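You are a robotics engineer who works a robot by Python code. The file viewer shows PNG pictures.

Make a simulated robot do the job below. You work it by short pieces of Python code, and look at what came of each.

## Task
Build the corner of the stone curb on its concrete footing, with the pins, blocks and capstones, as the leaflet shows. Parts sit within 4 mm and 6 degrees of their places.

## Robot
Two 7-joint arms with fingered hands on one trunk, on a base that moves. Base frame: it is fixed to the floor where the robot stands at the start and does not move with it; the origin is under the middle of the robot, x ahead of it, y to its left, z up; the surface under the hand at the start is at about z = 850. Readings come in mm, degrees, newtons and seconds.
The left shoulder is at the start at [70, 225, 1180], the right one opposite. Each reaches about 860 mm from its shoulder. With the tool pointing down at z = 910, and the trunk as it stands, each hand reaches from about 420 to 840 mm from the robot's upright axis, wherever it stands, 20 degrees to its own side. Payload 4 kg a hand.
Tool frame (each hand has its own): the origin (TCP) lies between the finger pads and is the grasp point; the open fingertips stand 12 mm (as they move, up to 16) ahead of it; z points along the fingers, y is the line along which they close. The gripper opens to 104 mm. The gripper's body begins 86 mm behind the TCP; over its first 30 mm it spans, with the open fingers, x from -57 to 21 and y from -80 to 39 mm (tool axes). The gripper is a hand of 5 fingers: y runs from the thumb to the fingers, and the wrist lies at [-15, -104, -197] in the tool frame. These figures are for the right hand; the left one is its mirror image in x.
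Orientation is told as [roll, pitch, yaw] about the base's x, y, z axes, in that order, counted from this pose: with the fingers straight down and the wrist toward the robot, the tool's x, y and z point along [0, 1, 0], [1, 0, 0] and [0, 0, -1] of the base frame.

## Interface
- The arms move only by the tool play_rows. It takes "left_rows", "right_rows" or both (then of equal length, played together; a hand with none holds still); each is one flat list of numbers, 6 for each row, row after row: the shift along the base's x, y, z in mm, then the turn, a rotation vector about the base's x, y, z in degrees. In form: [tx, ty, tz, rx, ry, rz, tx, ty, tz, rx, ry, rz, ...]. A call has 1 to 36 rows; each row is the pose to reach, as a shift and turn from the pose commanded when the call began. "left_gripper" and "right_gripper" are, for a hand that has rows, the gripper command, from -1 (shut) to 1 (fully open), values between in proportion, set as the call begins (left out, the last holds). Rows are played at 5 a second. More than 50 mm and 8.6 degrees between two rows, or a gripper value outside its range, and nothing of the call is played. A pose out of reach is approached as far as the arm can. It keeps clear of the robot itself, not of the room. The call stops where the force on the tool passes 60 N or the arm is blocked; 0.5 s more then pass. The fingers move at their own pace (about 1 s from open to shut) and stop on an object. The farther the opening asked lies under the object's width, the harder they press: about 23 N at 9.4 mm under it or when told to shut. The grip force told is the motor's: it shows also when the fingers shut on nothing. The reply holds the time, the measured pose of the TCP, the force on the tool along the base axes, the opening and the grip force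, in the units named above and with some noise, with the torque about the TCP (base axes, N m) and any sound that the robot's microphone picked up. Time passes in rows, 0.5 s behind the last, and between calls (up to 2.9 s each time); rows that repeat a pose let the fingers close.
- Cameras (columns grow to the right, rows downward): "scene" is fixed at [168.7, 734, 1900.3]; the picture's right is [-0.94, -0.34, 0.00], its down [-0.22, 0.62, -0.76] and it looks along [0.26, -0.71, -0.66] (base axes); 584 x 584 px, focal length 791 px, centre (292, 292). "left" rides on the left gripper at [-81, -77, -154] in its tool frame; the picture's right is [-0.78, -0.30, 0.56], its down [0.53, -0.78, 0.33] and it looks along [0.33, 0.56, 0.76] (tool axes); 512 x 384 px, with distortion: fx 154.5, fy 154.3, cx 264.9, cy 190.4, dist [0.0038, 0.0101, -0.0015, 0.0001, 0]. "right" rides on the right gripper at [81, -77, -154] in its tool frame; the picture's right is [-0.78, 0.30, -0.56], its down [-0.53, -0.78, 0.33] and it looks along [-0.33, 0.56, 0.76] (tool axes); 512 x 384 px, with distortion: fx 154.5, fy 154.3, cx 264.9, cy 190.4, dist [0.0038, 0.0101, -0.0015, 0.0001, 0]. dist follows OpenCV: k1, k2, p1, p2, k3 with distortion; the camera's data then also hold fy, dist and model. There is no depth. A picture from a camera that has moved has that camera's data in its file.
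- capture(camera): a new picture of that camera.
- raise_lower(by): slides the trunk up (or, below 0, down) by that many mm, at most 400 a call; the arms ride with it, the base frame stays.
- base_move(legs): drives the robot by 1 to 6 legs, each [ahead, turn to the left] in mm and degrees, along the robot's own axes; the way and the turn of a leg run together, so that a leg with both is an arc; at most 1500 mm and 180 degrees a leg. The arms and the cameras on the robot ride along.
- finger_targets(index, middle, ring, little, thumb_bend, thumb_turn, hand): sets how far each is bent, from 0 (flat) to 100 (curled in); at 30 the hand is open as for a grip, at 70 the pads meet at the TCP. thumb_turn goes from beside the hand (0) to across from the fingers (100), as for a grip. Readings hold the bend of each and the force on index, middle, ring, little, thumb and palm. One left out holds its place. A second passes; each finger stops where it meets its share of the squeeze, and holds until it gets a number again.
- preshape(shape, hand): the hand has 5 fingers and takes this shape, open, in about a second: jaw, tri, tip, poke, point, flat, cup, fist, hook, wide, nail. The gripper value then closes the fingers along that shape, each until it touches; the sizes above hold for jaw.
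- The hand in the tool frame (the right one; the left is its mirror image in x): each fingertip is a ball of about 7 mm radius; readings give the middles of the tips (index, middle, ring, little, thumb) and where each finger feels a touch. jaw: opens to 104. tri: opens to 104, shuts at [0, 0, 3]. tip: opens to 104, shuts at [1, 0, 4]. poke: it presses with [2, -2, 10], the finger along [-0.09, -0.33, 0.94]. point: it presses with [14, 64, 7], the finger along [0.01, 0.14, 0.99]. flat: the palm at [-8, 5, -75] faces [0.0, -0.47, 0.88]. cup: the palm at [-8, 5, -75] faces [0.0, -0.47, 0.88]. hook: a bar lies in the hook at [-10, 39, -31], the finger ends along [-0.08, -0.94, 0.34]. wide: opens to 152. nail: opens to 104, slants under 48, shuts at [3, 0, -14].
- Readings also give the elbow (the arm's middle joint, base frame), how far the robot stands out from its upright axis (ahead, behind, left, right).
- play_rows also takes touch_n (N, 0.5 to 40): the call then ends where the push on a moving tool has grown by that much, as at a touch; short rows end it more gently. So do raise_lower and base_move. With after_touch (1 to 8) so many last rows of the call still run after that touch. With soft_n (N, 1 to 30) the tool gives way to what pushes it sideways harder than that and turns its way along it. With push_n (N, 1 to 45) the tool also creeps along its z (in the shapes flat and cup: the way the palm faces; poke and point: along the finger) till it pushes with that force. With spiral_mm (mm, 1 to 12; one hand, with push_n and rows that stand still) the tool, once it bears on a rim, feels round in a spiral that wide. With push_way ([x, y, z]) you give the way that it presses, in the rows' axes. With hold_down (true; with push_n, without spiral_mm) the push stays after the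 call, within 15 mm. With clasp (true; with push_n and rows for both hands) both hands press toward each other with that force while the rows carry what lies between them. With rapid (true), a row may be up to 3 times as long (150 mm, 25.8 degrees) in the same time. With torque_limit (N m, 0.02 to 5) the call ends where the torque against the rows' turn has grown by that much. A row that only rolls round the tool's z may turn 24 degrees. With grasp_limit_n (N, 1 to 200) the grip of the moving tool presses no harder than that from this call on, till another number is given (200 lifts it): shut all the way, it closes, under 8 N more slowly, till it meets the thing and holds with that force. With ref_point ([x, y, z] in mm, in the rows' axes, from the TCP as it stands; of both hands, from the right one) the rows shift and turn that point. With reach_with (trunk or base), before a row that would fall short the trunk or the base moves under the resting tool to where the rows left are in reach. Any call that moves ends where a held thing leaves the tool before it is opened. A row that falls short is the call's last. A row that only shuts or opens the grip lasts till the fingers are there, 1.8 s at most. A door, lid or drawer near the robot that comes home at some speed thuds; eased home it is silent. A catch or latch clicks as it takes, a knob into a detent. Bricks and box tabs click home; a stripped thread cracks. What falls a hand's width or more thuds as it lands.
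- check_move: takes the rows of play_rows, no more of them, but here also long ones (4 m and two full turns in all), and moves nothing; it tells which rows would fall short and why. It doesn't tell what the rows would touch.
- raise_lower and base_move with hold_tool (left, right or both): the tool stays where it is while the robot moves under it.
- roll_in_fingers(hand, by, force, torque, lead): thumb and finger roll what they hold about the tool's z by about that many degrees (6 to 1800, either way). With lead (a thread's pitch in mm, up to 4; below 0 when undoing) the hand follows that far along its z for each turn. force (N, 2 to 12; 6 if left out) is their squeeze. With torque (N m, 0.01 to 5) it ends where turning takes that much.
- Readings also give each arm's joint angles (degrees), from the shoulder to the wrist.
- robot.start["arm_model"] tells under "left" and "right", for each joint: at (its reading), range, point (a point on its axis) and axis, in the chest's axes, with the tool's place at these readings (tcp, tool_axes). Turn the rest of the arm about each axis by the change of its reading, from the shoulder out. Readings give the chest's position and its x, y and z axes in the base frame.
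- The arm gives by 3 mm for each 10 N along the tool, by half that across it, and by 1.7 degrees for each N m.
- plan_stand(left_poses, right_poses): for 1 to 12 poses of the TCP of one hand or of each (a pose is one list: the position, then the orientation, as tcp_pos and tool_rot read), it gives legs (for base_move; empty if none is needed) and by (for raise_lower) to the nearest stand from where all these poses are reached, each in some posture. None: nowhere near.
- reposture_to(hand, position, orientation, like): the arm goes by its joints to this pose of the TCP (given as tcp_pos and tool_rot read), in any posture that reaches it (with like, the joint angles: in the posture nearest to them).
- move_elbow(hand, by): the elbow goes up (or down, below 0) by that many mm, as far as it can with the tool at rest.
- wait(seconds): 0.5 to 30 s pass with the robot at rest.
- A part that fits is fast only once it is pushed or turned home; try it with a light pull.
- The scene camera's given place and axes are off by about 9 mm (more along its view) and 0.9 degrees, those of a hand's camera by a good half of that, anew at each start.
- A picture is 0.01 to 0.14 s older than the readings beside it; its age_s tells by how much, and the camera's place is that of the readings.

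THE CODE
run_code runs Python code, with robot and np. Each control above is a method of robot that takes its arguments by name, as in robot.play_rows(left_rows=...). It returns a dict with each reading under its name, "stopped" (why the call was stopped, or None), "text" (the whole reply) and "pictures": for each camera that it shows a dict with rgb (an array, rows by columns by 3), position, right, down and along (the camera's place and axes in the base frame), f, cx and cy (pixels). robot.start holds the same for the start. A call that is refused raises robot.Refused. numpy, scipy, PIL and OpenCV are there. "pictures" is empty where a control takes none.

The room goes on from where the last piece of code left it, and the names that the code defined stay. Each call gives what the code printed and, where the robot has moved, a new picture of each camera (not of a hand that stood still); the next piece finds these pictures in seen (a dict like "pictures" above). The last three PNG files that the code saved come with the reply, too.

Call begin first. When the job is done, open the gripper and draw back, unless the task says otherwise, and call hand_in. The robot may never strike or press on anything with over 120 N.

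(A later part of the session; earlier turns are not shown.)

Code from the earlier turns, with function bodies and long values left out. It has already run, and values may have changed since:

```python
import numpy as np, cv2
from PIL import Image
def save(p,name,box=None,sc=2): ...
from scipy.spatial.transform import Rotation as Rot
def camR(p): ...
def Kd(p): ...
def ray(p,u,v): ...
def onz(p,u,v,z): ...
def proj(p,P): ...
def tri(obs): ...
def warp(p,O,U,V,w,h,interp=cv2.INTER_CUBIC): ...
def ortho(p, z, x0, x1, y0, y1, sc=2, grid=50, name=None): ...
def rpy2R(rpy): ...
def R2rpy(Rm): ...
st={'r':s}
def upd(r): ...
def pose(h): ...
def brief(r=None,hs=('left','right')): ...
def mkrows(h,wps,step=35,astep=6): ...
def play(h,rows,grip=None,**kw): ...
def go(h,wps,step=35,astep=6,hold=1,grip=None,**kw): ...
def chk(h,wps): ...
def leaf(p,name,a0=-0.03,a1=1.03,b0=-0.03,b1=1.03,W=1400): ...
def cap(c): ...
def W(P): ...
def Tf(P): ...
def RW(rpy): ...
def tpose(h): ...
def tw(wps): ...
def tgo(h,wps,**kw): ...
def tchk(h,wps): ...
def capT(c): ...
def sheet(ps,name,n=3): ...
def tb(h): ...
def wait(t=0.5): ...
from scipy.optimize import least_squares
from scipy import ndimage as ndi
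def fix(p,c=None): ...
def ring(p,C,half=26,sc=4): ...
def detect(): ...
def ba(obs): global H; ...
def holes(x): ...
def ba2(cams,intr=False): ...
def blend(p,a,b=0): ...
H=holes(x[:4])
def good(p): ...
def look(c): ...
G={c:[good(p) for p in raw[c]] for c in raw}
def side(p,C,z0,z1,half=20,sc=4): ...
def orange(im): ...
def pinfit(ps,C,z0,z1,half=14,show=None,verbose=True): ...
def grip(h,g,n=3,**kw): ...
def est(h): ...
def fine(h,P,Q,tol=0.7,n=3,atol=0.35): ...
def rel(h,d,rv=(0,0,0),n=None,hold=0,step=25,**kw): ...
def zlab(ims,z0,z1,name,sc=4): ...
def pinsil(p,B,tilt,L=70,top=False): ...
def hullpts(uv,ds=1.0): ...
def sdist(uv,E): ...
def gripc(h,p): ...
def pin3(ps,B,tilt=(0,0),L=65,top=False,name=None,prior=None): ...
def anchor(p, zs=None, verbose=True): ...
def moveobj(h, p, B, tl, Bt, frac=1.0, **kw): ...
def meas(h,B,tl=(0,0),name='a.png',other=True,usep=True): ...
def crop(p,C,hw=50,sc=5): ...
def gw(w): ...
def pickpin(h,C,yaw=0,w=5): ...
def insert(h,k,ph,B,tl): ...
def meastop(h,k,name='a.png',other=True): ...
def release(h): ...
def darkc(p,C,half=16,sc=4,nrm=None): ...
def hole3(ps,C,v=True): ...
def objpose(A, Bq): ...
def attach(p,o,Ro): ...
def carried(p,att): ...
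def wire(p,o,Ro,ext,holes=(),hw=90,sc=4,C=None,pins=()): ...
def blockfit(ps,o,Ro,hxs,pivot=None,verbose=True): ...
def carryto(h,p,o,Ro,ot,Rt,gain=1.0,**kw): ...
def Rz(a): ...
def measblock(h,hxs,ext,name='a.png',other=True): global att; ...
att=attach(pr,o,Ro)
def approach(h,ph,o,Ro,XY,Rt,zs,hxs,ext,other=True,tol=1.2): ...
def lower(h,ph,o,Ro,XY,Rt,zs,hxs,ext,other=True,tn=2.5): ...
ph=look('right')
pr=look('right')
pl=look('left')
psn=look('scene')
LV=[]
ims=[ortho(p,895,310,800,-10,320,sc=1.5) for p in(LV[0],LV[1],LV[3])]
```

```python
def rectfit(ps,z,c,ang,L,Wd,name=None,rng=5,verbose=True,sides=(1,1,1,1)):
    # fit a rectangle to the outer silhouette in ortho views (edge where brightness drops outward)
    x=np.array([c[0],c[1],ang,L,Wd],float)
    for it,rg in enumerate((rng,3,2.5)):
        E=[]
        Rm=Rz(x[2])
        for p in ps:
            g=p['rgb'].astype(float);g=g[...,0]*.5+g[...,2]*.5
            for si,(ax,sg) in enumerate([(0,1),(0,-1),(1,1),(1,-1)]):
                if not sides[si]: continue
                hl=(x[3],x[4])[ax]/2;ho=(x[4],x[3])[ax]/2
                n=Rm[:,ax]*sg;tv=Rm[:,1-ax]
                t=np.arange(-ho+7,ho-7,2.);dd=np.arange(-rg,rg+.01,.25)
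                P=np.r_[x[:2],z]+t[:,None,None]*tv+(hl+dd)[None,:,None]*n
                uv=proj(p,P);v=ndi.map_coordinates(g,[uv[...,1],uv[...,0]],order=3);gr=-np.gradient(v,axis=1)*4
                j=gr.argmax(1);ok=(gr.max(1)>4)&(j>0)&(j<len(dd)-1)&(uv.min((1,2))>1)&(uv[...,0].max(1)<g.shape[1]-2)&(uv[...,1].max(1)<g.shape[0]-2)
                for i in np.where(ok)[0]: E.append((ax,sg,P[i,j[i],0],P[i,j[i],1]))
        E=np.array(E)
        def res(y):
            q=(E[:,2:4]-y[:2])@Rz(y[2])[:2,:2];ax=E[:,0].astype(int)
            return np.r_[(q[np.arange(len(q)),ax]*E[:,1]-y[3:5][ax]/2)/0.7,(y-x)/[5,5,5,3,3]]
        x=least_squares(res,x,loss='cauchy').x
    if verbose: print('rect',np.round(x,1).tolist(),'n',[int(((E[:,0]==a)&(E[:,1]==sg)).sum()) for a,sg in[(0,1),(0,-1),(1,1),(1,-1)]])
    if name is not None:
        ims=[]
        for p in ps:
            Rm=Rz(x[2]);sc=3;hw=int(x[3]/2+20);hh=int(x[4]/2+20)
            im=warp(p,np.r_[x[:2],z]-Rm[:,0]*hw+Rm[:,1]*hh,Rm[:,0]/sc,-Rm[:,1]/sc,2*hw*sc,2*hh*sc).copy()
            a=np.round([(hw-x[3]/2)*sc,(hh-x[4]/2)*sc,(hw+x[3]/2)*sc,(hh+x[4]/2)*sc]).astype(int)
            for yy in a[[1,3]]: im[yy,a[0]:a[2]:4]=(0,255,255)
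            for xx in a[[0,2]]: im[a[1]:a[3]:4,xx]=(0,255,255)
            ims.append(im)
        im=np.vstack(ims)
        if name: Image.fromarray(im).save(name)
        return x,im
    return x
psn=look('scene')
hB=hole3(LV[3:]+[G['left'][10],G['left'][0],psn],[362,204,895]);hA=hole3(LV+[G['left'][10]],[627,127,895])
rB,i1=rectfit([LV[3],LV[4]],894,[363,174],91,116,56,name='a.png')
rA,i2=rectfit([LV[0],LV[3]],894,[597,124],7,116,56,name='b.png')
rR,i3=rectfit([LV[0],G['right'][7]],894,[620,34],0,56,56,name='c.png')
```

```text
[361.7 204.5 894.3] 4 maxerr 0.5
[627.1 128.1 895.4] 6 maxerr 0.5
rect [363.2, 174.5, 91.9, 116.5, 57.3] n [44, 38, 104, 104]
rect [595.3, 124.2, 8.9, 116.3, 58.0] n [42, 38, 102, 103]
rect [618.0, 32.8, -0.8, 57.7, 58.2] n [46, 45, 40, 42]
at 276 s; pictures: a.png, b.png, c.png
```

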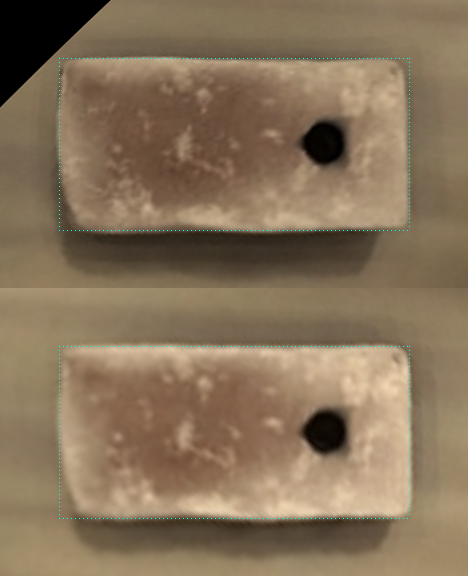

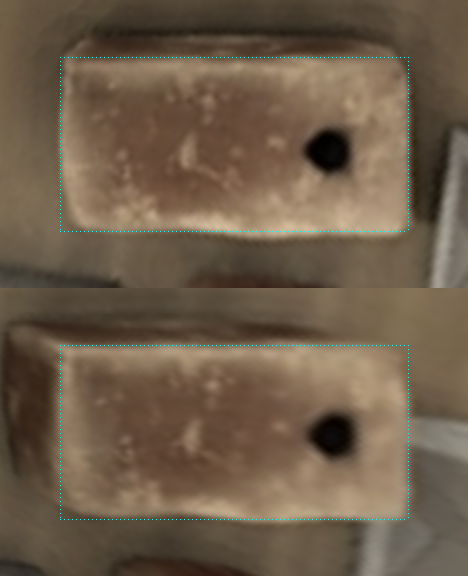

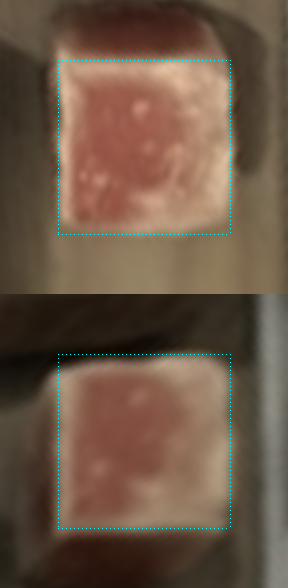

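```python
TS=2
def plane(p,o,Ro,hx,hy):
    return warp(p,o-Ro[:,0]*hx-Ro[:,1]*hy,Ro[:,0]/TS,Ro[:,1]/TS,2*hx*TS+1,2*hy*TS+1).astype(np.float32)
def bp(im,s=1.2):
    g=np.log(im.mean(-1)+10);return (ndi.gaussian_filter(g,s*TS)-ndi.gaussian_filter(g,6*TS)).astype(np.float32)
def mktemp(p,o,Ro,L,Wd):
    hx=int(L/2+14);hy=int(Wd/2+14);return dict(im=plane(p,o,Ro,hx,hy),hx=hx,hy=hy,L=L,W=Wd)
def tmatch(p,T,o,Ro,rng=6,ph=10,thr=0.72):
    hx,hy=T['hx'],T['hy'];a=bp(T['im'],1.3 if p['cam']!='scene' else 1.6);b=bp(plane(p,o,Ro,hx,hy),1.1);out=[]
    for x in np.linspace(-(T['L']/2-ph-1),T['L']/2-ph-1,max(3,int(T['L']/9))):
        for y in np.linspace(-(T['W']/2-ph-1),T['W']/2-ph-1,5):
            j=int(round((x+hx)*TS));i=int(round((y+hy)*TS));q=ph*TS;r_=rng*TS
            t=a[i-q:i+q+1,j-q:j+q+1];w=b[i-q-r_:i+q+r_+1,j-q-r_:j+q+r_+1]
            m=cv2.matchTemplate(w,t,cv2.TM_CCOEFF_NORMED);u,v=np.unravel_index(m.argmax(),m.shape)
            if m.max()<thr or min(u,v)<1 or max(u,v)>m.shape[0]-2: continue
            Hs=-np.array([[m[u,v-1]-2*m[u,v]+m[u,v+1],(m[u+1,v+1]+m[u-1,v-1]-m[u+1,v-1]-m[u-1,v+1])/4],[0,m[u-1,v]-2*m[u,v]+m[u+1,v]]]);Hs[1,0]=Hs[0,1]
            ev,V=np.linalg.eigh(Hs)
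            if ev[0]<=5e-4: continue
            d=np.linalg.solve(Hs,[(m[u,v+1]-m[u,v-1])/2,(m[u+1,v]-m[u-1,v])/2])
            if np.abs(d).max()>1.5: continue
            X=np.array([j/TS-hx,i/TS-hy,0]);sh=np.array([v-r_+d[0],u-r_+d[1],0])/TS
            Wm=(V*np.sqrt(ev/0.03/max(1.02-m.max(),0.08)*0.15)).T
            P=o+Ro@(X+sh);out.append((X,(P-p['position']),Wm,m.max()))
    return out
def tfit(ps,T,o,Ro,sig=(1.5,1.5,2.5,0.7,4,1.5),verbose=True,its=3,hxs=()):
    o0=np.array(o,float);R00=Ro.copy();x=np.zeros(6)
    def P(x): return o0+x[:3],Rot.from_rotvec(np.radians(x[3:])).as_matrix()@R00
    for it in range(its):
        o,Ro=P(x);ms=[tmatch(p,T,o,Ro,rng=7 if it==0 else 4) for p in ps]
        D=[(p['position'],np.array([m[0] for m in M]),np.array([m[1] for m in M]),np.array([m[2] for m in M])) for p,M in zip(ps,ms) if M]
        ob=[(p,hx,d[0]) for p in ps for hx in hxs for d in[darkc(p,o+Ro[:,0]*hx,half=20)] if d]
        def res(x):
            o,Ro=P(x);out=[]
            for c,X,r_,Wm in D:
                cl=(c-o)@Ro;rl=r_@Ro;Q=cl-rl*(cl[2]/rl[:,2:3])
                out.append(np.einsum('nij,nj->ni',Wm,(Q-X)[:,:2]).ravel()/0.8)
            out+= [(proj(p,o+Ro[:,0]*hx)-uv)/0.4 for p,hx,uv in ob]
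            out.append(np.r_[x[:3],R00.T@x[3:]]/sig);return np.concatenate(out)
        f=least_squares(res,x,loss='cauchy');x=f.x
    o,Ro=P(x)
    if verbose:
        sd=np.sqrt(np.diag(np.linalg.inv(f.jac.T@f.jac)))
        print('patches',[(p['cam'][0],len(M)) for p,M in zip(ps,ms)],'holes',len(ob),'med res',np.round(np.median(np.abs(f.fun)),2),'corr',x,'sd',sd)
    return o,Ro
SHORT=((-58.3,58.3),(-28.5,28.5),(-45,0))
oB=np.array([362.8,174.5,894.5]);RB=Rz(92);TB=mktemp(LV[3],oB,RB,116,57)
print(tfit([LV[4],G['left'][10],psn],TB,oB,RB))
oA=np.array([597.4,123.6,894.5]);RA=Rz(8.5)
oA,RA=tfit([LV[0],LV[1],LV[3]],TB,oA,RA,sig=(3,3,0.5,.1,.1,3));print(oA,Rot.from_matrix(RA).as_euler('xyz',degrees=True))
def grasp(h,c,yw,z=879,w0=88,w1=38,zup=950):
    tgo(h,[([c[0],c[1],zup],[0,0,yw])],grip=gw(w0),grasp_limit_n=200)
    t=est(h)[0]; r=rel(h,[c[0],c[1],z+26]-t,n=3,touch_n=5)
    if r['stopped']: return None
    t=est(h)[0]; r=rel(h,[c[0],c[1],z]-t,n=3,touch_n=5,hold=1); tb(h)
    if r['stopped']: return None
    pre=fine(h,[c[0],c[1],z],[0,0,yw],tol=1.2,n=2,atol=0.5)
    grip(h,gw(w1),n=7); tb(h); return look(h)
tgo('left',[([362,177,1010],[0,0,-135]),([362,177,1000],[0,0,-178])],grip=gw(88));tb('left')
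g0=grasp('left',[362.8,177.2],-178)
```

```text
patches [('l', 60), ('l', 52), ('s', 44)] holes 0 med res 0.45 corr [ 0.1 -0.4 -0.6  0.4  0.  -0.1] sd [0.1 0.2 0.3 0.5 0.6 0.1]
(array([362.9, 174.1, 893.9]), array([[-0., -1.,  0.],
       [ 1., -0., -0.],
       [ 0.,  0.,  1.]]))
patches [('l', 56), ('l', 55), ('l', 59)] holes 0 med res 0.54 corr [-0.4  0.1  0.9  0.   0.  -0.2] sd [0.1 0.1 0.2 0.1 0.1 0.2]
[597.  123.7 895.4] [0.  0.  8.3]
t 279.7 left [363.1 173.8 998.7] [   0.    -0.1 -178.4] F [ 0.4 -0.2  0.1] T [0.01, -0.01, -0.01] w 89.7 g 0.1 ff [0.0, 0.0, 0.0, 0.0, 0.0, 0.0] q [82, 55, -81, 103, 117, -116, -122] ch 1204.7 
t 284.3 left [365.2 176.2 878.3] [   0.     0.  -177.8] F [ 0.4  0.4 -0.4] T [-0.03, 0.01, 0.01] w 89.7 g 0.0 ff [0.0, 0.0, 0.2, 0.0, 0.0, 0.0] q [72, 53, -88, 98, 105, -104, -131] ch 1204.8 
fine left 2 err [-0.2, -0.2, 0.9] [0.1, 0.1, -0.2]
t 287.8 left [363.2 177.4 878.5] [  -0.5   -0.3 -178.1] F ('m', [-0.3, 0.3, -0.0]) T [0.02, -0.02, -0.13] w 48.7 g 23.1 ff [10.5, 8.6, 2.8, 0.0, 22.5, 0.1] q [72, 53, -88, 98, 105, -104, -131] ch 1204.8 
    left_touch [[-5.7, 27.7, 3.7], [11.4, 27.6, 4.2], [27.5, 28.8, 0.3], None, [-0.2, -30.1, 3.8]]
at 288 s; pictures: scene, left
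```

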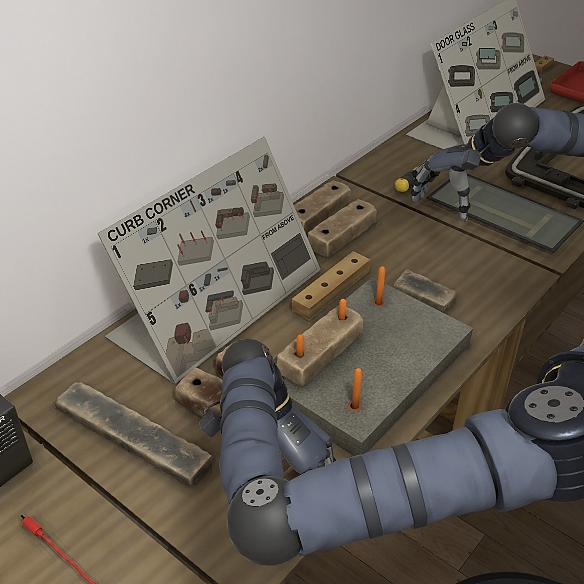

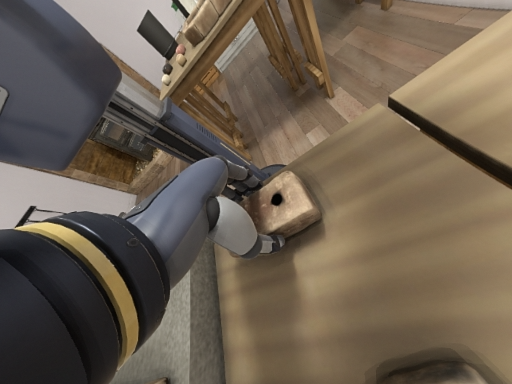

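```python
o,Ro=tfit([g0],TB,oB,RB,sig=(1.5,1.5,0.3,.1,.1,1),hxs=(30,));att=attach(g0,o,Ro);print(att)
tgo('right',[([450,-215,1030],[0,0,62])],grip=gw(25));tb('right')
rel('left',[0,0,20],n=4,hold=2); tb('left')
tgo('left',[([363,177,960],None),([385,150,1045],[0,0,-130]),([415.5,-5.5,1045],[0,0,-90])],step=25,hold=1);tb('left')
def mblock(h,T,hxs,ext,name='a.png',other=True,scene=True,sig=(1.5,1.5,2.5,0.7,4,1.5)):
    global att
    ot='left' if h=='right' else 'right'
    ph=look(h);ps=[ph]+([look(ot)] if other else [])+([look('scene')] if scene else [])
    o,Ro=carried(ph,att);o,Ro=tfit(ps,T,o,Ro,hxs=hxs,sig=sig);att=attach(ph,o,Ro)
    print('  o',o,'bottom holes',[np.round(o+Ro@[hx,0,ext[2][0]],1).tolist() for hx in hxs],'eul',Rot.from_matrix(Ro).as_euler('xyz',degrees=True))
    sheet([wire(p,o,Ro,ext,hxs,sc=3) for p in ps],name,len(ps))
    return ph,o,Ro
ph,o,Ro=mblock('left',TB,(30,),SHORT)
```

```text
patches [('l', 27)] holes 1 med res 0.2 corr [ 1.9 -0.5 -0.2 -0.  -0.   0.1] sd [0.5 0.4 0.8 0.1 0.1 0.6]
(array([  3.5,  -1.3, -16.5]), array([[-1.,  0., -0.],
       [ 0.,  1.,  0.],
       [ 0.,  0., -1.]]))
t 290.5 right [ 450.3 -216.5 1028.8] [ 0.   0.3 62.1] F [ 0.7 -0.4 -0.1] T [0.01, 0.0, 0.02] w 25.6 g 0.1 ff [0.0, 0.0, 0.1, 0.1, 0.0, 0.0] q [72, 49, -64, 114, 84, -69, 0] ch 1206.7 
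    left_touch [[-5.3, 27.8, 4.1], [12.2, 28.1, 3.9], [26.8, 28.0, -0.1], None, [-0.6, -29.9, 3.4]]
t 292.0 left [364.8 176.9 897.8] [  -0.4   -0.4 -177.9] F ('m', [-0.1, -0.1, -6.7]) T [0.05, 0.01, -0.01] w 48.3 g 23.4 ff [10.9, 7.8, 3.3, 0.0, 21.9, 0.0] q [73, 53, -87, 99, 106, -106, -130] ch 1205.6 
    left_touch [[-5.4, 28.3, 3.5], [10.6, 29.2, 3.7], [27.4, 27.7, -0.2], None, [0.5, -29.8, 2.6]]
t 296.8 left [ 412.    -4.6 1044.1] [  0.1   0.2 -90.3] F [-0.3  0.5 -5.3] T [0.0, 0.0, -0.03] w 46.7 g 21.0 ff [10.3, 7.7, 3.0, 0.0, 20.9, 0.1] q [97, 51, -91, 112, 115, -60, -33] ch 1199.0 
    left_touch [[-5.6, 27.5, 4.3], [10.5, 27.7, 5.4], [28.1, 28.5, 0.2], None, [0.4, -30.6, 2.9]]
patches [('l', 30), ('r', 21), ('s', 26)] holes 3 med res 0.41 corr [ 0.8  0.1 -1.2 -1.8  1.   0.1] sd [0.1 0.3 0.3 0.5 0.5 0.4]
  o [ 416.5   -3.5 1058.9] bottom holes [[386.2, -4.5, 1014.1]] eul [  1.3  -0.3 180. ]
at 297 s; pictures: scene, right, left, a.png
```

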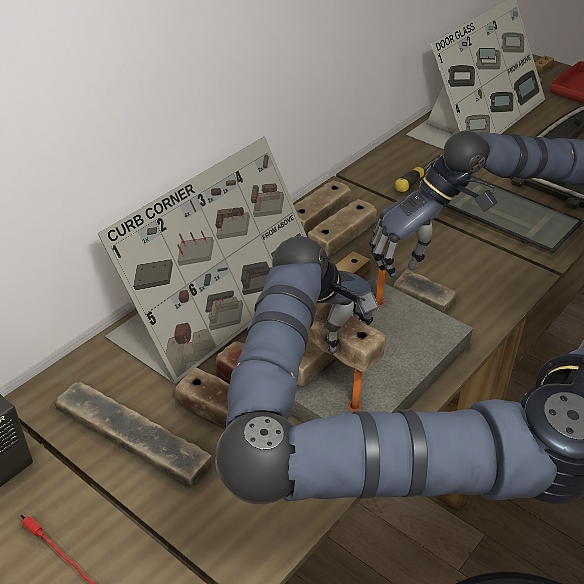

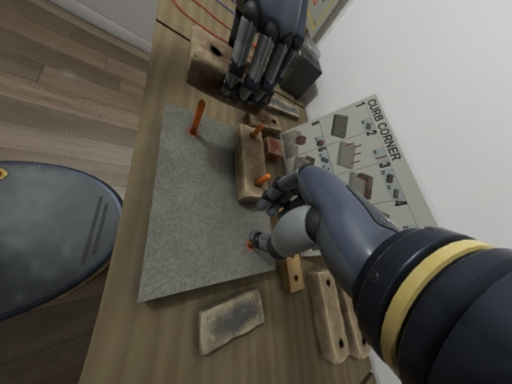

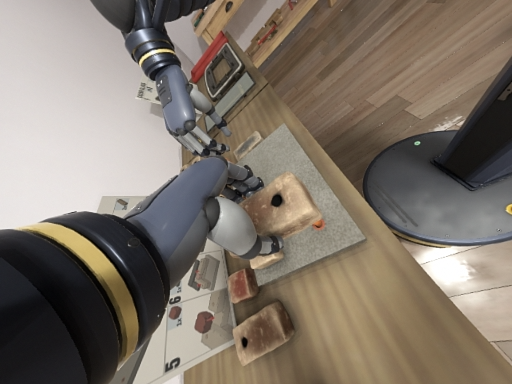

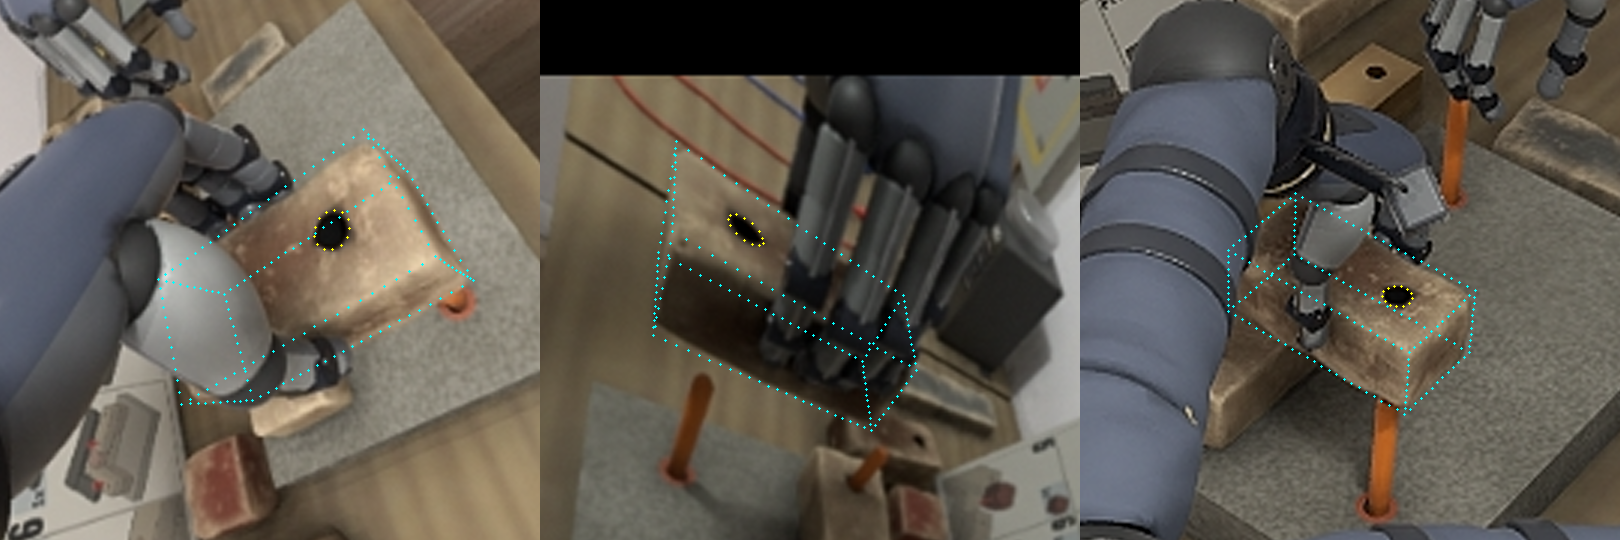

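```python
def approach2(h,ph,o,Ro,XY,Rt,zs,T,hxs,ext,tol=1.2,**kw):
    for i,z in enumerate(zs):
        carryto(h,ph,o,Ro,[XY[0],XY[1],z],Rt,gain=1.0 if i<2 else 0.85,hold=1,step=15)
        ph,o,Ro=mblock(h,T,hxs,ext,**kw)
    for i in range(4):
        e=max(np.linalg.norm((o+Ro@[hx,0,ext[2][0]]-np.r_[XY,0]-Rt@[hx,0,0])[:2]) for hx in (hxs or (ext[0][0],ext[0][1])))
        print('err',round(e,2))
        if e<tol or i==3: break
        carryto(h,ph,o,Ro,[XY[0],XY[1],max(o[2]-0.5,zs[-1]-0.5)],Rt,gain=0.7,hold=1)
        ph,o,Ro=mblock(h,T,hxs,ext,**kw)
    return ph,o,Ro,e
ph,o,Ro,e=approach2('left',ph,o,Ro,[418.2,-6.0],Rz(180.16),[1042,1034,1029.5],TB,(30,),SHORT)
if e<1.5:
    rel('left',[0,0,-10],n=6,touch_n=1.8); tb('left')
    ph,o,Ro=mblock('left',TB,(30,),SHORT)
```

```text
patches [('l', 30), ('r', 15), ('s', 25)] holes 3 med res 0.51 corr [ 0.  -0.3 -0.5  0.2 -0.2  0.4] sd [0.1 0.3 0.4 0.6 0.6 0.5]
  o [ 418.    -5.1 1042.4] bottom holes [[387.9, -5.2, 997.5]] eul [  -0.4   -0.1 -179.2]
patches [('l', 30), ('r', 19), ('s', 26)] holes 3 med res 0.46 corr [-0.4  0.3  0.2 -0.1 -0.1  0.2] sd [0.1 0.3 0.4 0.5 0.7 0.5]
  o [ 418.6   -6.2 1034.7] bottom holes [[388.9, -6.5, 989.5]] eul [   0.     0.4 -179.6]
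patches [('l', 30), ('r', 19), ('s', 26)] holes 3 med res 0.49 corr [-0.4 -0.1 -0.7  0.   0.4  0.5] sd [0.2 0.3 0.4 0.5 0.6 0.5]
  o [ 419.5   -6.4 1031.3] bottom holes [[389.1, -6.9, 986.6]] eul [   0.4   -0.5 -179.7]
err 1.22
patches [('l', 30), ('r', 19), ('s', 26)] holes 3 med res 0.48 corr [ 0.2  0.1  0.3 -0.2  0.1  0.1] sd [0.1 0.3 0.4 0.5 0.6 0.5]
  o [ 418.5   -5.3 1030.3] bottom holes [[388.2, -5.9, 985.4]] eul [   0.3   -0.4 -179.5]
err 0.22
t 301.0 left [ 415.2   -5.8 1006.2] [  0.4   1.3 -90.9] F [-1.   0.3 -6.6] T [-0.02, 0.0, -0.01] w 46.7 g 21.9 ff [10.7, 7.2, 2.6, 0.0, 20.3, 0.0] q [94, 50, -93, 112, 111, -58, -34] ch 1199.0 
    left_touch [[-5.9, 28.3, 3.9], [10.5, 28.0, 4.9], [26.7, 27.3, -0.1], None, [-0.1, -31.2, 3.0]]
patches [('l', 32), ('r', 18), ('s', 28)] holes 3 med res 0.33 corr [-0.   0.1 -0.2  0.   0.6 -0.3] sd [0.1 0.3 0.4 0.5 0.6 0.4]
  o [ 418.8   -5.4 1020.7] bottom holes [[388.1, -5.7, 976.2]] eul [   0.3   -0.9 -179.8]
at 301 s; pictures: scene, left, a.png
```

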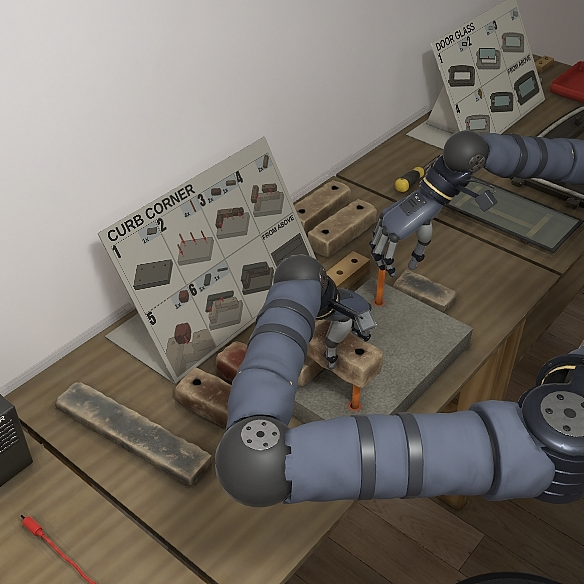

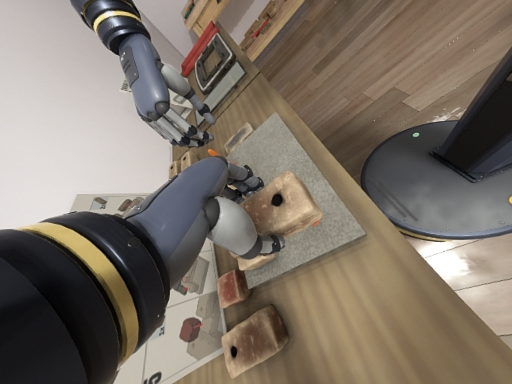

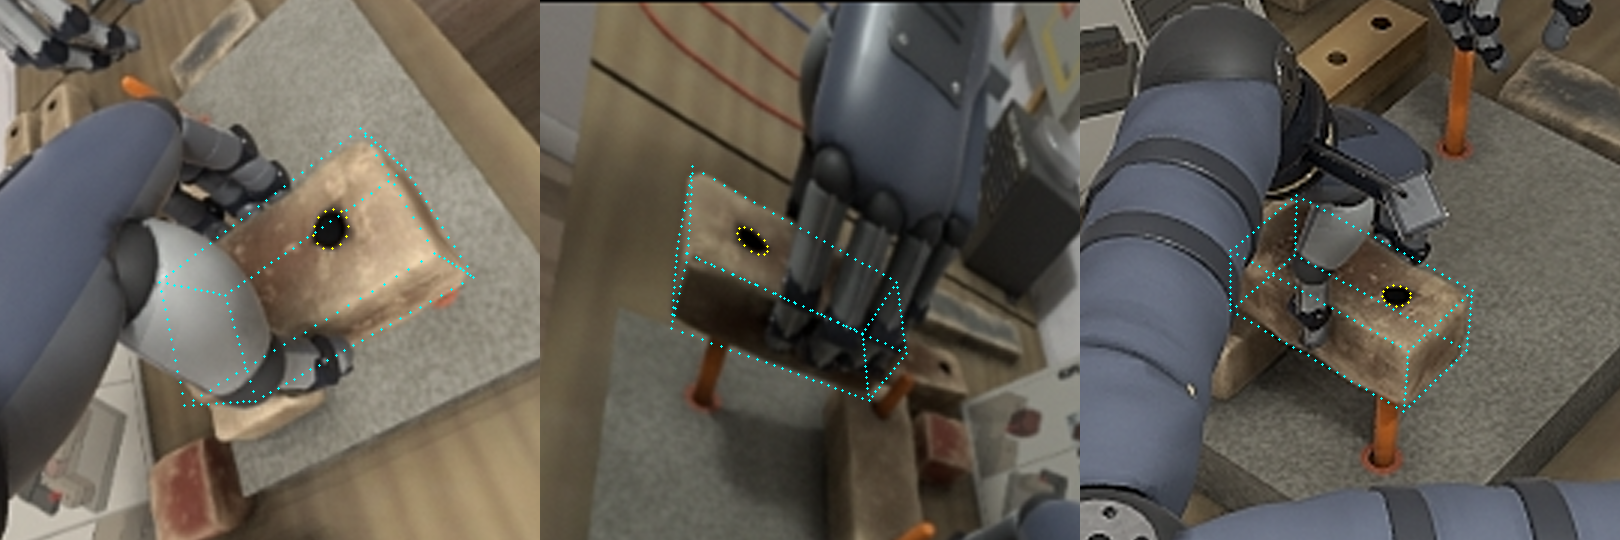

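```python
def lower2(h,ph,o,Ro,XY,Rt,zs,T,hxs,ext,tn=2.5,**kw):
    for z in zs:
        r=carryto(h,ph,o,Ro,[XY[0],XY[1],z],Rt,gain=1.0,step=4,touch_n=tn); tb(h)
        ph,o,Ro=mblock(h,T,hxs if z>990 else (),ext,**kw)
        if r['stopped'] or abs(Ro[2,0])>0.045: print('halt');break
    return ph,o,Ro
ph,o,Ro=lower2('left',ph,o,Ro,[417.6,-4.9],Rz(180.16),[1005,991,980,962,945],TB,(30,),SHORT)
```

```text
t 302.2 left [412.2  -6.7 989.6] [  0.9   1.9 -90.9] F [-0.5 -0.2 -7.2] T [-0.01, 0.03, 0.01] w 46.7 g 22.3 ff [10.8, 7.2, 2.6, 0.0, 20.4, 0.0] q [92, 50, -94, 113, 108, -56, -34] ch 1199.0 
    left_touch [[-6.4, 27.9, 3.4], [11.2, 28.0, 5.4], [26.6, 27.1, -0.2], None, [-0.2, -30.9, 2.9]]
patches [('l', 31), ('r', 18), ('s', 26)] holes 3 med res 0.3 corr [ 0.2 -0.2 -0.4 -0.1 -0.  -0. ] sd [0.1 0.3 0.4 0.5 0.6 0.4]
  o [ 416.2   -5.9 1003.9] bottom holes [[385.8, -5.8, 959.1]] eul [  -0.2   -0.4 -179.8]
t 303.4 left [415.   -4.8 975.7] [  1.8   1.5 -90.9] F [ 0.4  0.5 -7. ] T [0.01, 0.04, 0.0] w 46.7 g 21.7 ff [10.7, 7.3, 2.6, 0.0, 20.3, 0.0] q [91, 50, -96, 113, 107, -54, -35] ch 1198.2 
    left_touch [[-5.7, 28.3, 4.3], [11.3, 27.5, 4.7], [27.0, 27.2, -0.4], None, [0.4, -30.8, 3.0]]
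patches [('l', 28), ('r', 18), ('s', 24)] holes 3 med res 0.56 corr [-0.2  0.3  0.5 -0.2  0.8  1.2] sd [0.1 0.3 0.4 0.6 0.7 0.6]
  o [417.7  -3.3 990.4] bottom holes [[387.5, -4.2, 945.5]] eul [   0.3   -0.3 -178.7]
t 304.5 left [416.5  -7.3 966. ] [  2.    1.9 -91.9] F [ 0.1 -0.1 -6.3] T [-0.04, 0.02, 0.01] w 47.2 g 22.7 ff [10.5, 8.3, 2.5, 0.1, 21.2, 0.0] q [90, 50, -96, 113, 106, -54, -36] ch 1198.2 
    left_touch [[-6.2, 27.5, 3.6], [11.2, 27.1, 3.7], [26.8, 26.8, 0.2], None, [-1.0, -31.3, 2.9]]
patches [('l', 17), ('r', 4), ('s', 16)] holes 0 med res 0.57 corr [-1.7  1.7  2.  -0.3 -1.1  0.4] sd [0.4 0.5 0.7 0.8 1.3 0.9]
  o [417.1  -4.1 982.9] bottom holes [] eul [   0.2    1.1 -179.3]
t 306.2 left [414.7  -7.5 945.2] [  0.8   2.4 -92.8] F [ 0.2  0.2 -7.7] T [-0.02, 0.02, 0.0] w 47.1 g 22.7 ff [10.7, 8.4, 2.8, 0.1, 21.6, 0.0] q [88, 49, -97, 111, 106, -53, -38] ch 1198.2 
    left_touch [[-5.9, 27.8, 3.5], [10.3, 25.9, 3.5], [26.7, 26.4, -0.3], None, [-1.6, -31.0, 3.0]]
patches [('l', 7), ('r', 7), ('s', 4)] holes 0 med res 0.5 corr [ 2.3 -1.3 -2.1  0.1 -1.5  0.3] sd [0.7 0.7 0.9 0.7 1.9 1.2]
  o [417.9  -5.9 960.3] bottom holes [] eul [  -0.4    1.4 -179.9]
t 307.6 left [414.5  -6.8 930.8] [ -0.6   1.8 -92.9] F [ 0.7 -0.5 -6.9] T [-0.0, 0.03, 0.0] w 47.2 g 23.0 ff [10.5, 8.7, 3.6, 0.0, 22.3, 0.1] q [85, 48, -97, 109, 106, -52, -40] ch 1204.8 
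    left_touch [[-6.5, 27.7, 4.1], [10.5, 26.9, 4.1], [26.7, 27.0, -0.4], None, [-0.2, -31.2, 2.8]]
patches [('l', 7), ('r', 6), ('s', 10)] holes 0 med res 0.44 corr [ 1.4  0.1 -0.2  0.1 -1.4 -3.2] sd [0.6 0.6 0.7 0.7 1.  1. ]
  o [419.4  -5.6 945.1] bottom holes [] eul [ -0.1   1.4 176.8]
at 308 s; pictures: scene, left, a.png
```

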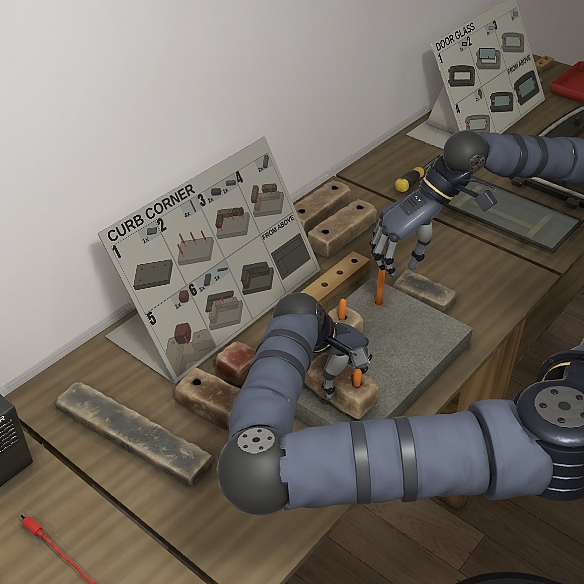

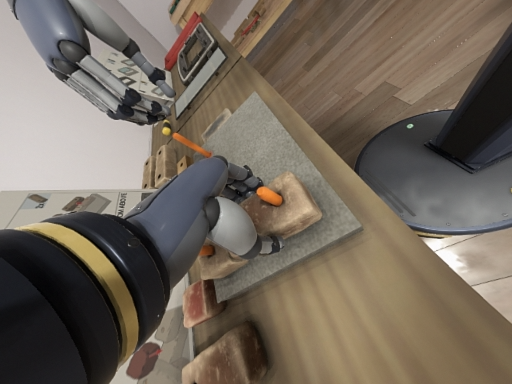

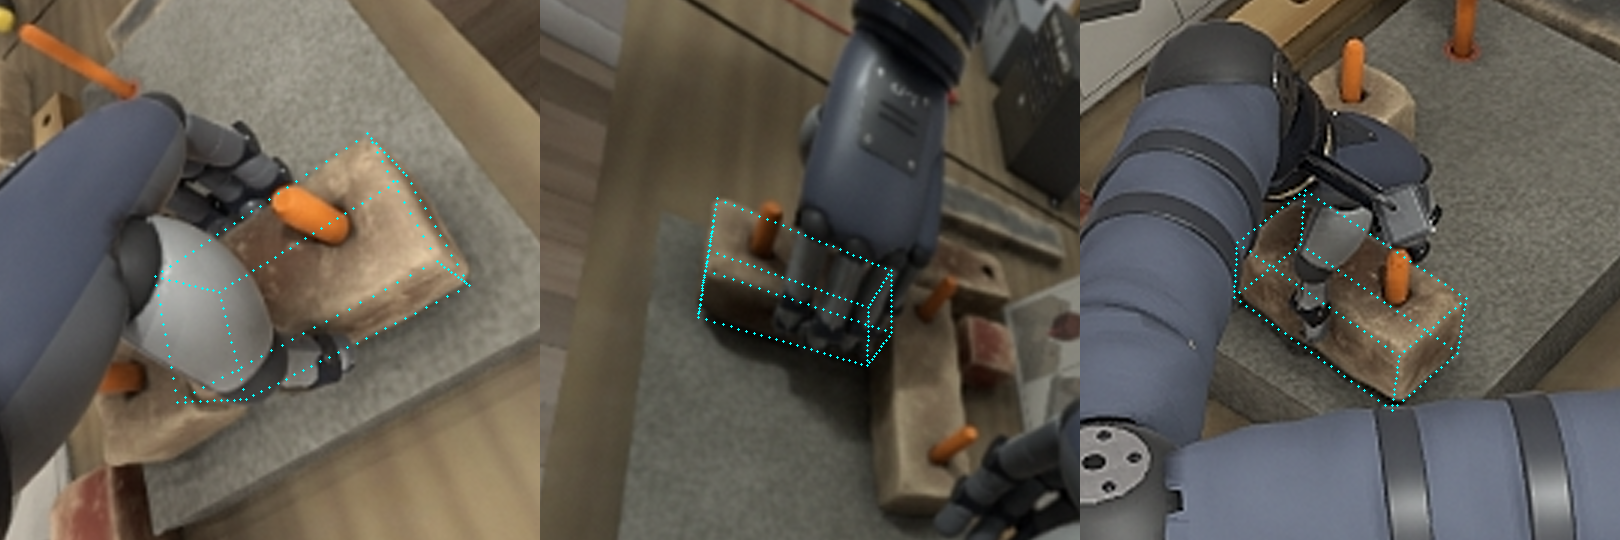

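```python
t,Rm,p=est('left');print(t)
rv=Rot.from_matrix(rpy2R([0.7,1.6,-91.0])@Rm.T).as_rotvec(degrees=True)
rel('left',[414.8-t[0],-5.5-t[1],0],rv,n=2,hold=1,touch_n=4);tb('left')
def setdown(h,wt,dmax=10):
    rel(h,[0,0,-dmax],n=int(dmax/1.2),touch_n=wt*0.7,hold=1); wait(); tb(h)
    for i in range(4):
        f=st['r'][h+'_mean force'][2]
        if f>-0.25*wt: break
        rel(h,[0,0,-1.5],n=1,hold=3); tb(h)
    return st['r'][h+'_mean force'][2]>-0.4*wt
def letgo(h,w=84,up=85):
    grip(h,gw(60),n=3);grip(h,gw(w),n=3);rel(h,[0,0,up],n=6,touch_n=6);tb(h)
if setdown('left',6.7):
    letgo('left')
    tgo('left',[([480,120,1030],[0,0,-60])])
    pr=look('right');pl=look('left');psn=look('scene')
    ims=[ortho(p,940,340,560,-80,60,sc=3,grid=20) for p in(pl,pr,psn)];Image.fromarray(np.hstack(ims)).save('b.png')
    for k in range(4): Tp,tl=pin3([pr,pl,psn],H[k]+[0,0,86],[0,0],top=True,L=35 if k!=2 else 75)
    o,Ro=tfit([pl,pr,psn],TB,[418.4,-4.6,939.5],Rz(180.16),sig=(3,3,1,.1,.1,3));print(o,Rot.from_matrix(Ro).as_euler('xyz',degrees=True))
```

```text
[413.5  -7.1 930.8]
t 308.4 left [416.1  -4.8 930.8] [  0.6   1.5 -90.8] F [ 0.5 -0.2 -7.6] T [-0.04, 0.01, 0.02] w 47.2 g 22.1 ff [10.6, 8.6, 3.3, 0.1, 22.3, 0.1] q [85, 49, -97, 110, 103, -50, -37] ch 1204.5 
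    left_touch [[-5.8, 28.5, 4.2], [10.8, 26.8, 3.2], [27.0, 27.4, 0.8], None, [0.0, -31.0, 2.6]]
STOPPED stopped in row 8 (left hand): the force on the tool changed by as much as was asked; the commanded pose now lies on the row's line, as far along as the tool got
t 311.1 left [415.2  -6.9 924.2] [  0.7   1.4 -90.9] F ('m', [0.2, 0.5, -4.4]) T [-0.05, 0.05, 0.03] w 47.3 g 23.1 ff [10.0, 8.8, 2.9, 0.0, 22.2, 0.1] q [84, 49, -97, 110, 103, -50, -38] ch 1204.5 
    left_touch [[-5.4, 27.8, 3.8], [10.0, 26.6, 4.1], [27.6, 27.6, -0.9], None, [0.3, -31.3, 3.1]]
t 311.9 left [415.   -7.1 923.7] [  0.8   1.3 -90.9] F ('m', [0.8, 1.5, -1.5]) T [-0.1, 0.05, 0.01] w 47.3 g 23.0 ff [10.0, 8.6, 2.7, 0.1, 23.3, 0.0] q [84, 49, -97, 110, 103, -50, -38] ch 1204.6 
    left_touch [[-6.0, 29.0, 4.4], [10.5, 27.4, 4.2], [27.8, 26.9, -1.1], None, [1.0, -30.1, 3.2]]
t 319.8 left [ 415.    -6.  1006.1] [  0.6   1.3 -90.9] F [ 0.   0.5 -0.1] T [-0.01, 0.02, -0.01] w 85.4 g 0.1 ff [0.1, 0.1, 0.1, 0.0, 0.1, 0.0] q [91, 50, -91, 112, 109, -59, -34] ch 1204.5 
pin end [508.0, -4.8, 981.0] tilt [1.2, -1.4] n [30, 32, 36] rms px 0.22
pin end [509.1, -124.0, 980.6] tilt [0.5, -1.3] n [29, 33, 35] rms px 0.24
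pin end [511.3, -247.8, 979.1] tilt [-0.3, 1.0] n [0, 62, 55] rms px 0.02
pin end [387.7, -4.4, 981.0] tilt [0.3, -0.8] n [36, 38, 37] rms px 0.25
patches [('l', 40), ('r', 43), ('s', 37)] holes 0 med res 0.49 corr [ 0.1  1.   0.  -0.  -0.  -0.5] sd [0.1 0.1 0.2 0.1 0.1 0.3]
[418.5  -3.6 939.5] [  0.    0.  179.7]
at 321 s; pictures: scene, left, b.png
```

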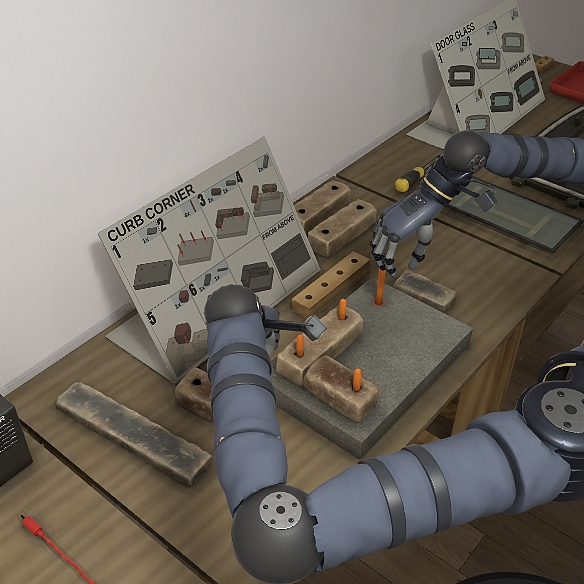

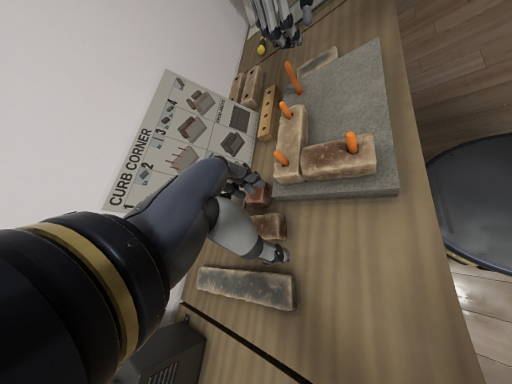

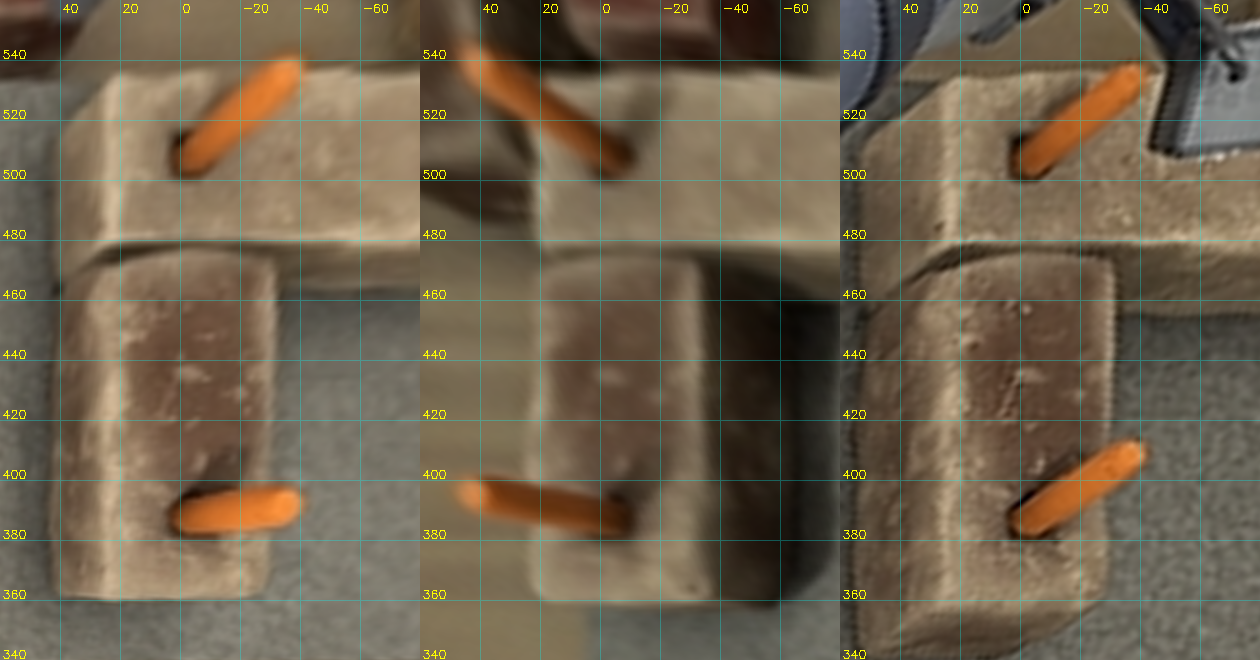

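```python
cA=oA[:2]-RA[:2,0]*(0.8+3.5)
tchk('left',[([cA[0],cA[1],950],[0,0,-81.7]),([cA[0],cA[1],879],[0,0,-81.7]),([cA[0],cA[1],960],[0,0,-81.7]),([425,175,950],[0,0,-165]),([425,175,879],[0,0,-165]),([425,175,960],[0,0,-165]),([460,175,960],[0,0,-60]),([425,175,950],[0,0,15]),([425,175,879],[0,0,15]),([425,175,960],[0,0,15]),([470,120,1045],[0,0,0]),([509,-214,1045],[0,0,0]),([509,-214,924],[0,0,0])])
tgo('right',[([450,-420,1060],[0,0,30])])
tgo('left',[([cA[0],cA[1],1000],[0,0,-81.7])],grip=gw(72))
g0=grasp('left',cA,-81.7,w0=72)
```

```text
left hand would fall short: row 28, 29 (row 28: the arm would meet the other arm; short by 13.0 mm and 0.0 degrees; the last pose is in reach with the trunk moved by -100.0 mm; with reach_with the robot looks for a place from which the rows are in reach)
left fingertips at the last pose, as now bent (base frame): [[452.0, -398.0, 920.0], [458.0, -382.0, 920.0], [464.0, -366.0, 924.0], [469.0, -353.0, 939.0], [361.0, -359.0, 921.0]]
t 329.6 left [593.4 123.4 878.1] [  0.   -0.3 -81.7] F [ 0.6  0.5 -0.1] T [-0.02, -0.02, 0.01] w 73.5 g 0.1 ff [0.0, 0.4, 0.0, 0.0, 0.1, 0.1] q [75, 39, -87, 58, 120, -64, -75] ch 1206.3 
    left_touch [None, [9.8, 63.2, -16.9], None, None, None]
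fine left 2 err [0.2, -0.2, 1.4] [-0.0, 0.2, 0.0]
t 333.2 left [593.5 123.3 877.1] [  0.3   0.3 -81.9] F ('m', [0.3, -0.5, 0.1]) T [0.04, 0.03, -0.12] w 48.3 g 22.8 ff [11.0, 7.5, 2.4, 2.2, 22.6, 0.0] q [75, 39, -87, 58, 120, -64, -74] ch 1206.3 
    left_touch [[-6.1, 29.7, 3.4], [11.4, 28.9, 3.0], [26.8, 29.0, 0.5], [42.1, 27.9, -12.2], [-0.2, -29.1, 2.6]]
at 333 s; pictures: scene, right, left
```

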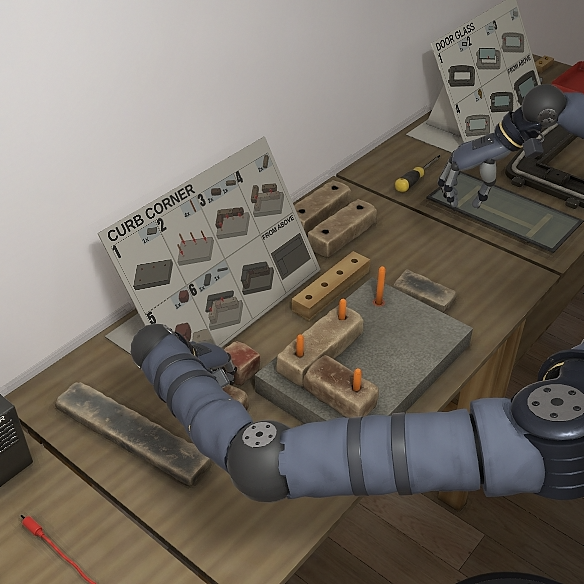

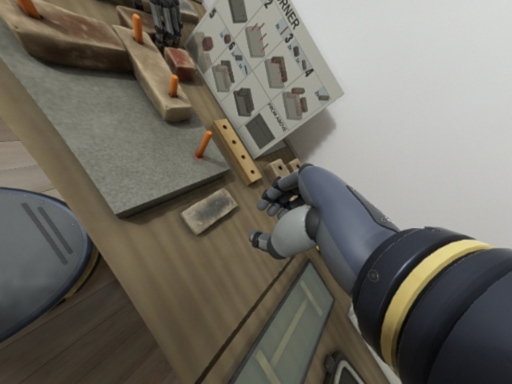

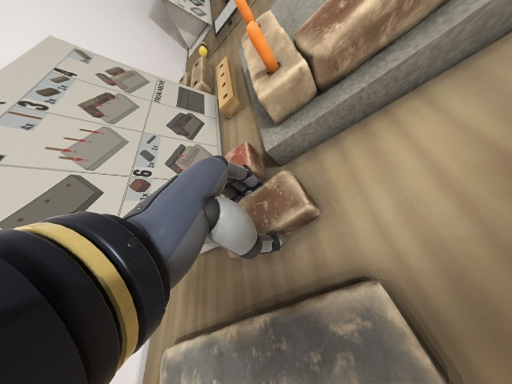

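```python
o,Ro=tfit([g0],TB,oA,RA,sig=(1.5,1.5,0.3,.1,.1,1));att=attach(g0,o,Ro);print(att[0])
rel('left',[0,0,30],n=5); tb('left')
tgo('left',[([590,130,960],None),([500,175,960],[0,0,-110]),([425,175,945],[0,0,-165]),([425,175,888],[0,0,-165])],step=20,hold=1);tb('left')
if setdown('left',6.7,14):
    ph=look('left');oA2,RA2=carried(ph,att)
    letgo('left',up=70)
    tgo('left',[([470,175,980],[0,0,-70]),([480,250,990],[0,0,0])],hold=2);tb('left')
    pl=look('left');psn=look('scene');oA2[2]=894.5;RA2=Rz(Rot.from_matrix(RA2).as_euler('xyz',degrees=True)[2])
    oA2,RA2=tfit([pl,psn],TB,oA2,RA2,sig=(3,3,0.5,.1,.1,3),hxs=(30,));print(oA2,Rot.from_matrix(RA2).as_euler('xyz',degrees=True))
    sheet([wire(pl,oA2,RA2,SHORT,(30,),sc=3)],'a.png',1)
```

```text
patches [('l', 32)] holes 0 med res 0.24 corr [ 0.3  0.7 -1.8  0.   0.   1. ] sd [0.7 0.7 1.3 0.1 0.1 0.6]
[  4.8  -0.2 -16.5]
t 334.6 left [594.1 123.2 908.5] [  0.    0.2 -81.5] F [-0.7 -0.5 -6.3] T [0.02, 0.03, -0.04] w 47.5 g 22.9 ff [10.5, 7.2, 2.9, 1.8, 22.5, 0.0] q [79, 41, -88, 61, 120, -65, -72] ch 1207.3 
    left_touch [[-4.9, 28.4, 4.9], [11.1, 29.0, 4.1], [27.2, 28.2, -0.2], [41.9, 27.3, -13.2], [-0.7, -28.5, 3.2]]
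t 339.5 left [422.4 176.9 890.1] [   0.2   -0.1 -164.9] F [ 0.2  0.4 -6.7] T [0.01, 0.05, -0.03] w 47.1 g 22.7 ff [11.2, 7.1, 2.7, 2.2, 23.3, 0.0] q [79, 48, -93, 83, 112, -101, -129] ch 1203.2 
    left_touch [[-7.1, 28.4, 4.1], [10.2, 27.8, 4.1], [28.2, 27.9, 0.2], [42.6, 28.5, -12.4], [1.0, -29.7, 2.4]]
STOPPED stopped in row 11 (left hand): the force on the tool changed by as much as was asked; the commanded pose now lies on the row's line, as far along as the tool got
t 342.7 left [423.7 176.9 877.3] [   0.2    0.  -164.9] F ('m', [-0.4, -0.2, -4.2]) T [0.01, -0.02, 0.04] w 47.1 g 22.7 ff [10.8, 7.6, 2.8, 2.1, 22.7, 0.1] q [77, 48, -93, 82, 112, -100, -130] ch 1203.2 
    left_touch [[-6.3, 29.1, 4.9], [11.4, 28.9, 3.8], [28.0, 27.9, -0.6], [43.0, 28.8, -12.8], [0.5, -29.9, 3.7]]
t 343.5 left [423.5 177.  877.1] [   0.1    0.  -164.9] F ('m', [-0.2, -1.6, -3.6]) T [0.02, -0.1, 0.01] w 47.1 g 23.0 ff [10.6, 7.5, 2.8, 2.3, 22.9, 0.0] q [77, 48, -93, 82, 111, -100, -130] ch 1203.2 
    left_touch [[-5.9, 28.4, 4.0], [11.4, 29.5, 3.8], [28.0, 26.9, -0.9], [42.1, 28.1, -13.0], [-0.1, -29.5, 3.3]]
t 344.4 left [423.5 177.  877. ] [   0.2    0.  -164.9] F ('m', [-0.6, -0.4, -0.3]) T [-0.05, -0.07, -0.02] w 47.1 g 22.9 ff [10.7, 7.6, 2.8, 2.2, 23.0, 0.0] q [77, 48, -93, 82, 111, -100, -130] ch 1203.1 
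    left_touch [[-6.3, 28.6, 4.2], [10.5, 28.6, 4.0], [28.5, 27.8, 0.6], [42.3, 27.8, -12.9], [0.2, -29.8, 2.9]]
t 351.1 left [423.3 176.  943.5] [   0.1   -0.1 -164.8] F [ 0.6  0.  -0.2] T [-0.02, 0.02, -0.01] w 84.5 g 0.2 ff [0.1, 0.1, 0.1, 0.0, 0.0, 0.1] q [82, 50, -89, 86, 115, -107, -125] ch 1203.1 
t 357.2 left [480.5 249.9 991.7] [ 0.  -0.3 -0.4] F ('m', [-0.2, 0.6, 0.3]) T [-0.03, -0.01, -0.02] w 84.5 g 0.1 ff [0.0, 0.1, 0.0, 0.0, 0.0, 0.0] q [82, 80, -84, 118, 62, -60, 45] ch 1207.1 
patches [('l', 60), ('s', 3)] holes 1 med res 0.22 corr [-0.3 -0.3  0.3 -0.   0.   0.2] sd [0.1 0.1 0.5 0.1 0.1 0.2]
[424.7 172.  894.8] [ -0.   -0.  -73.5]
at 357 s; pictures: scene, left, a.png
```

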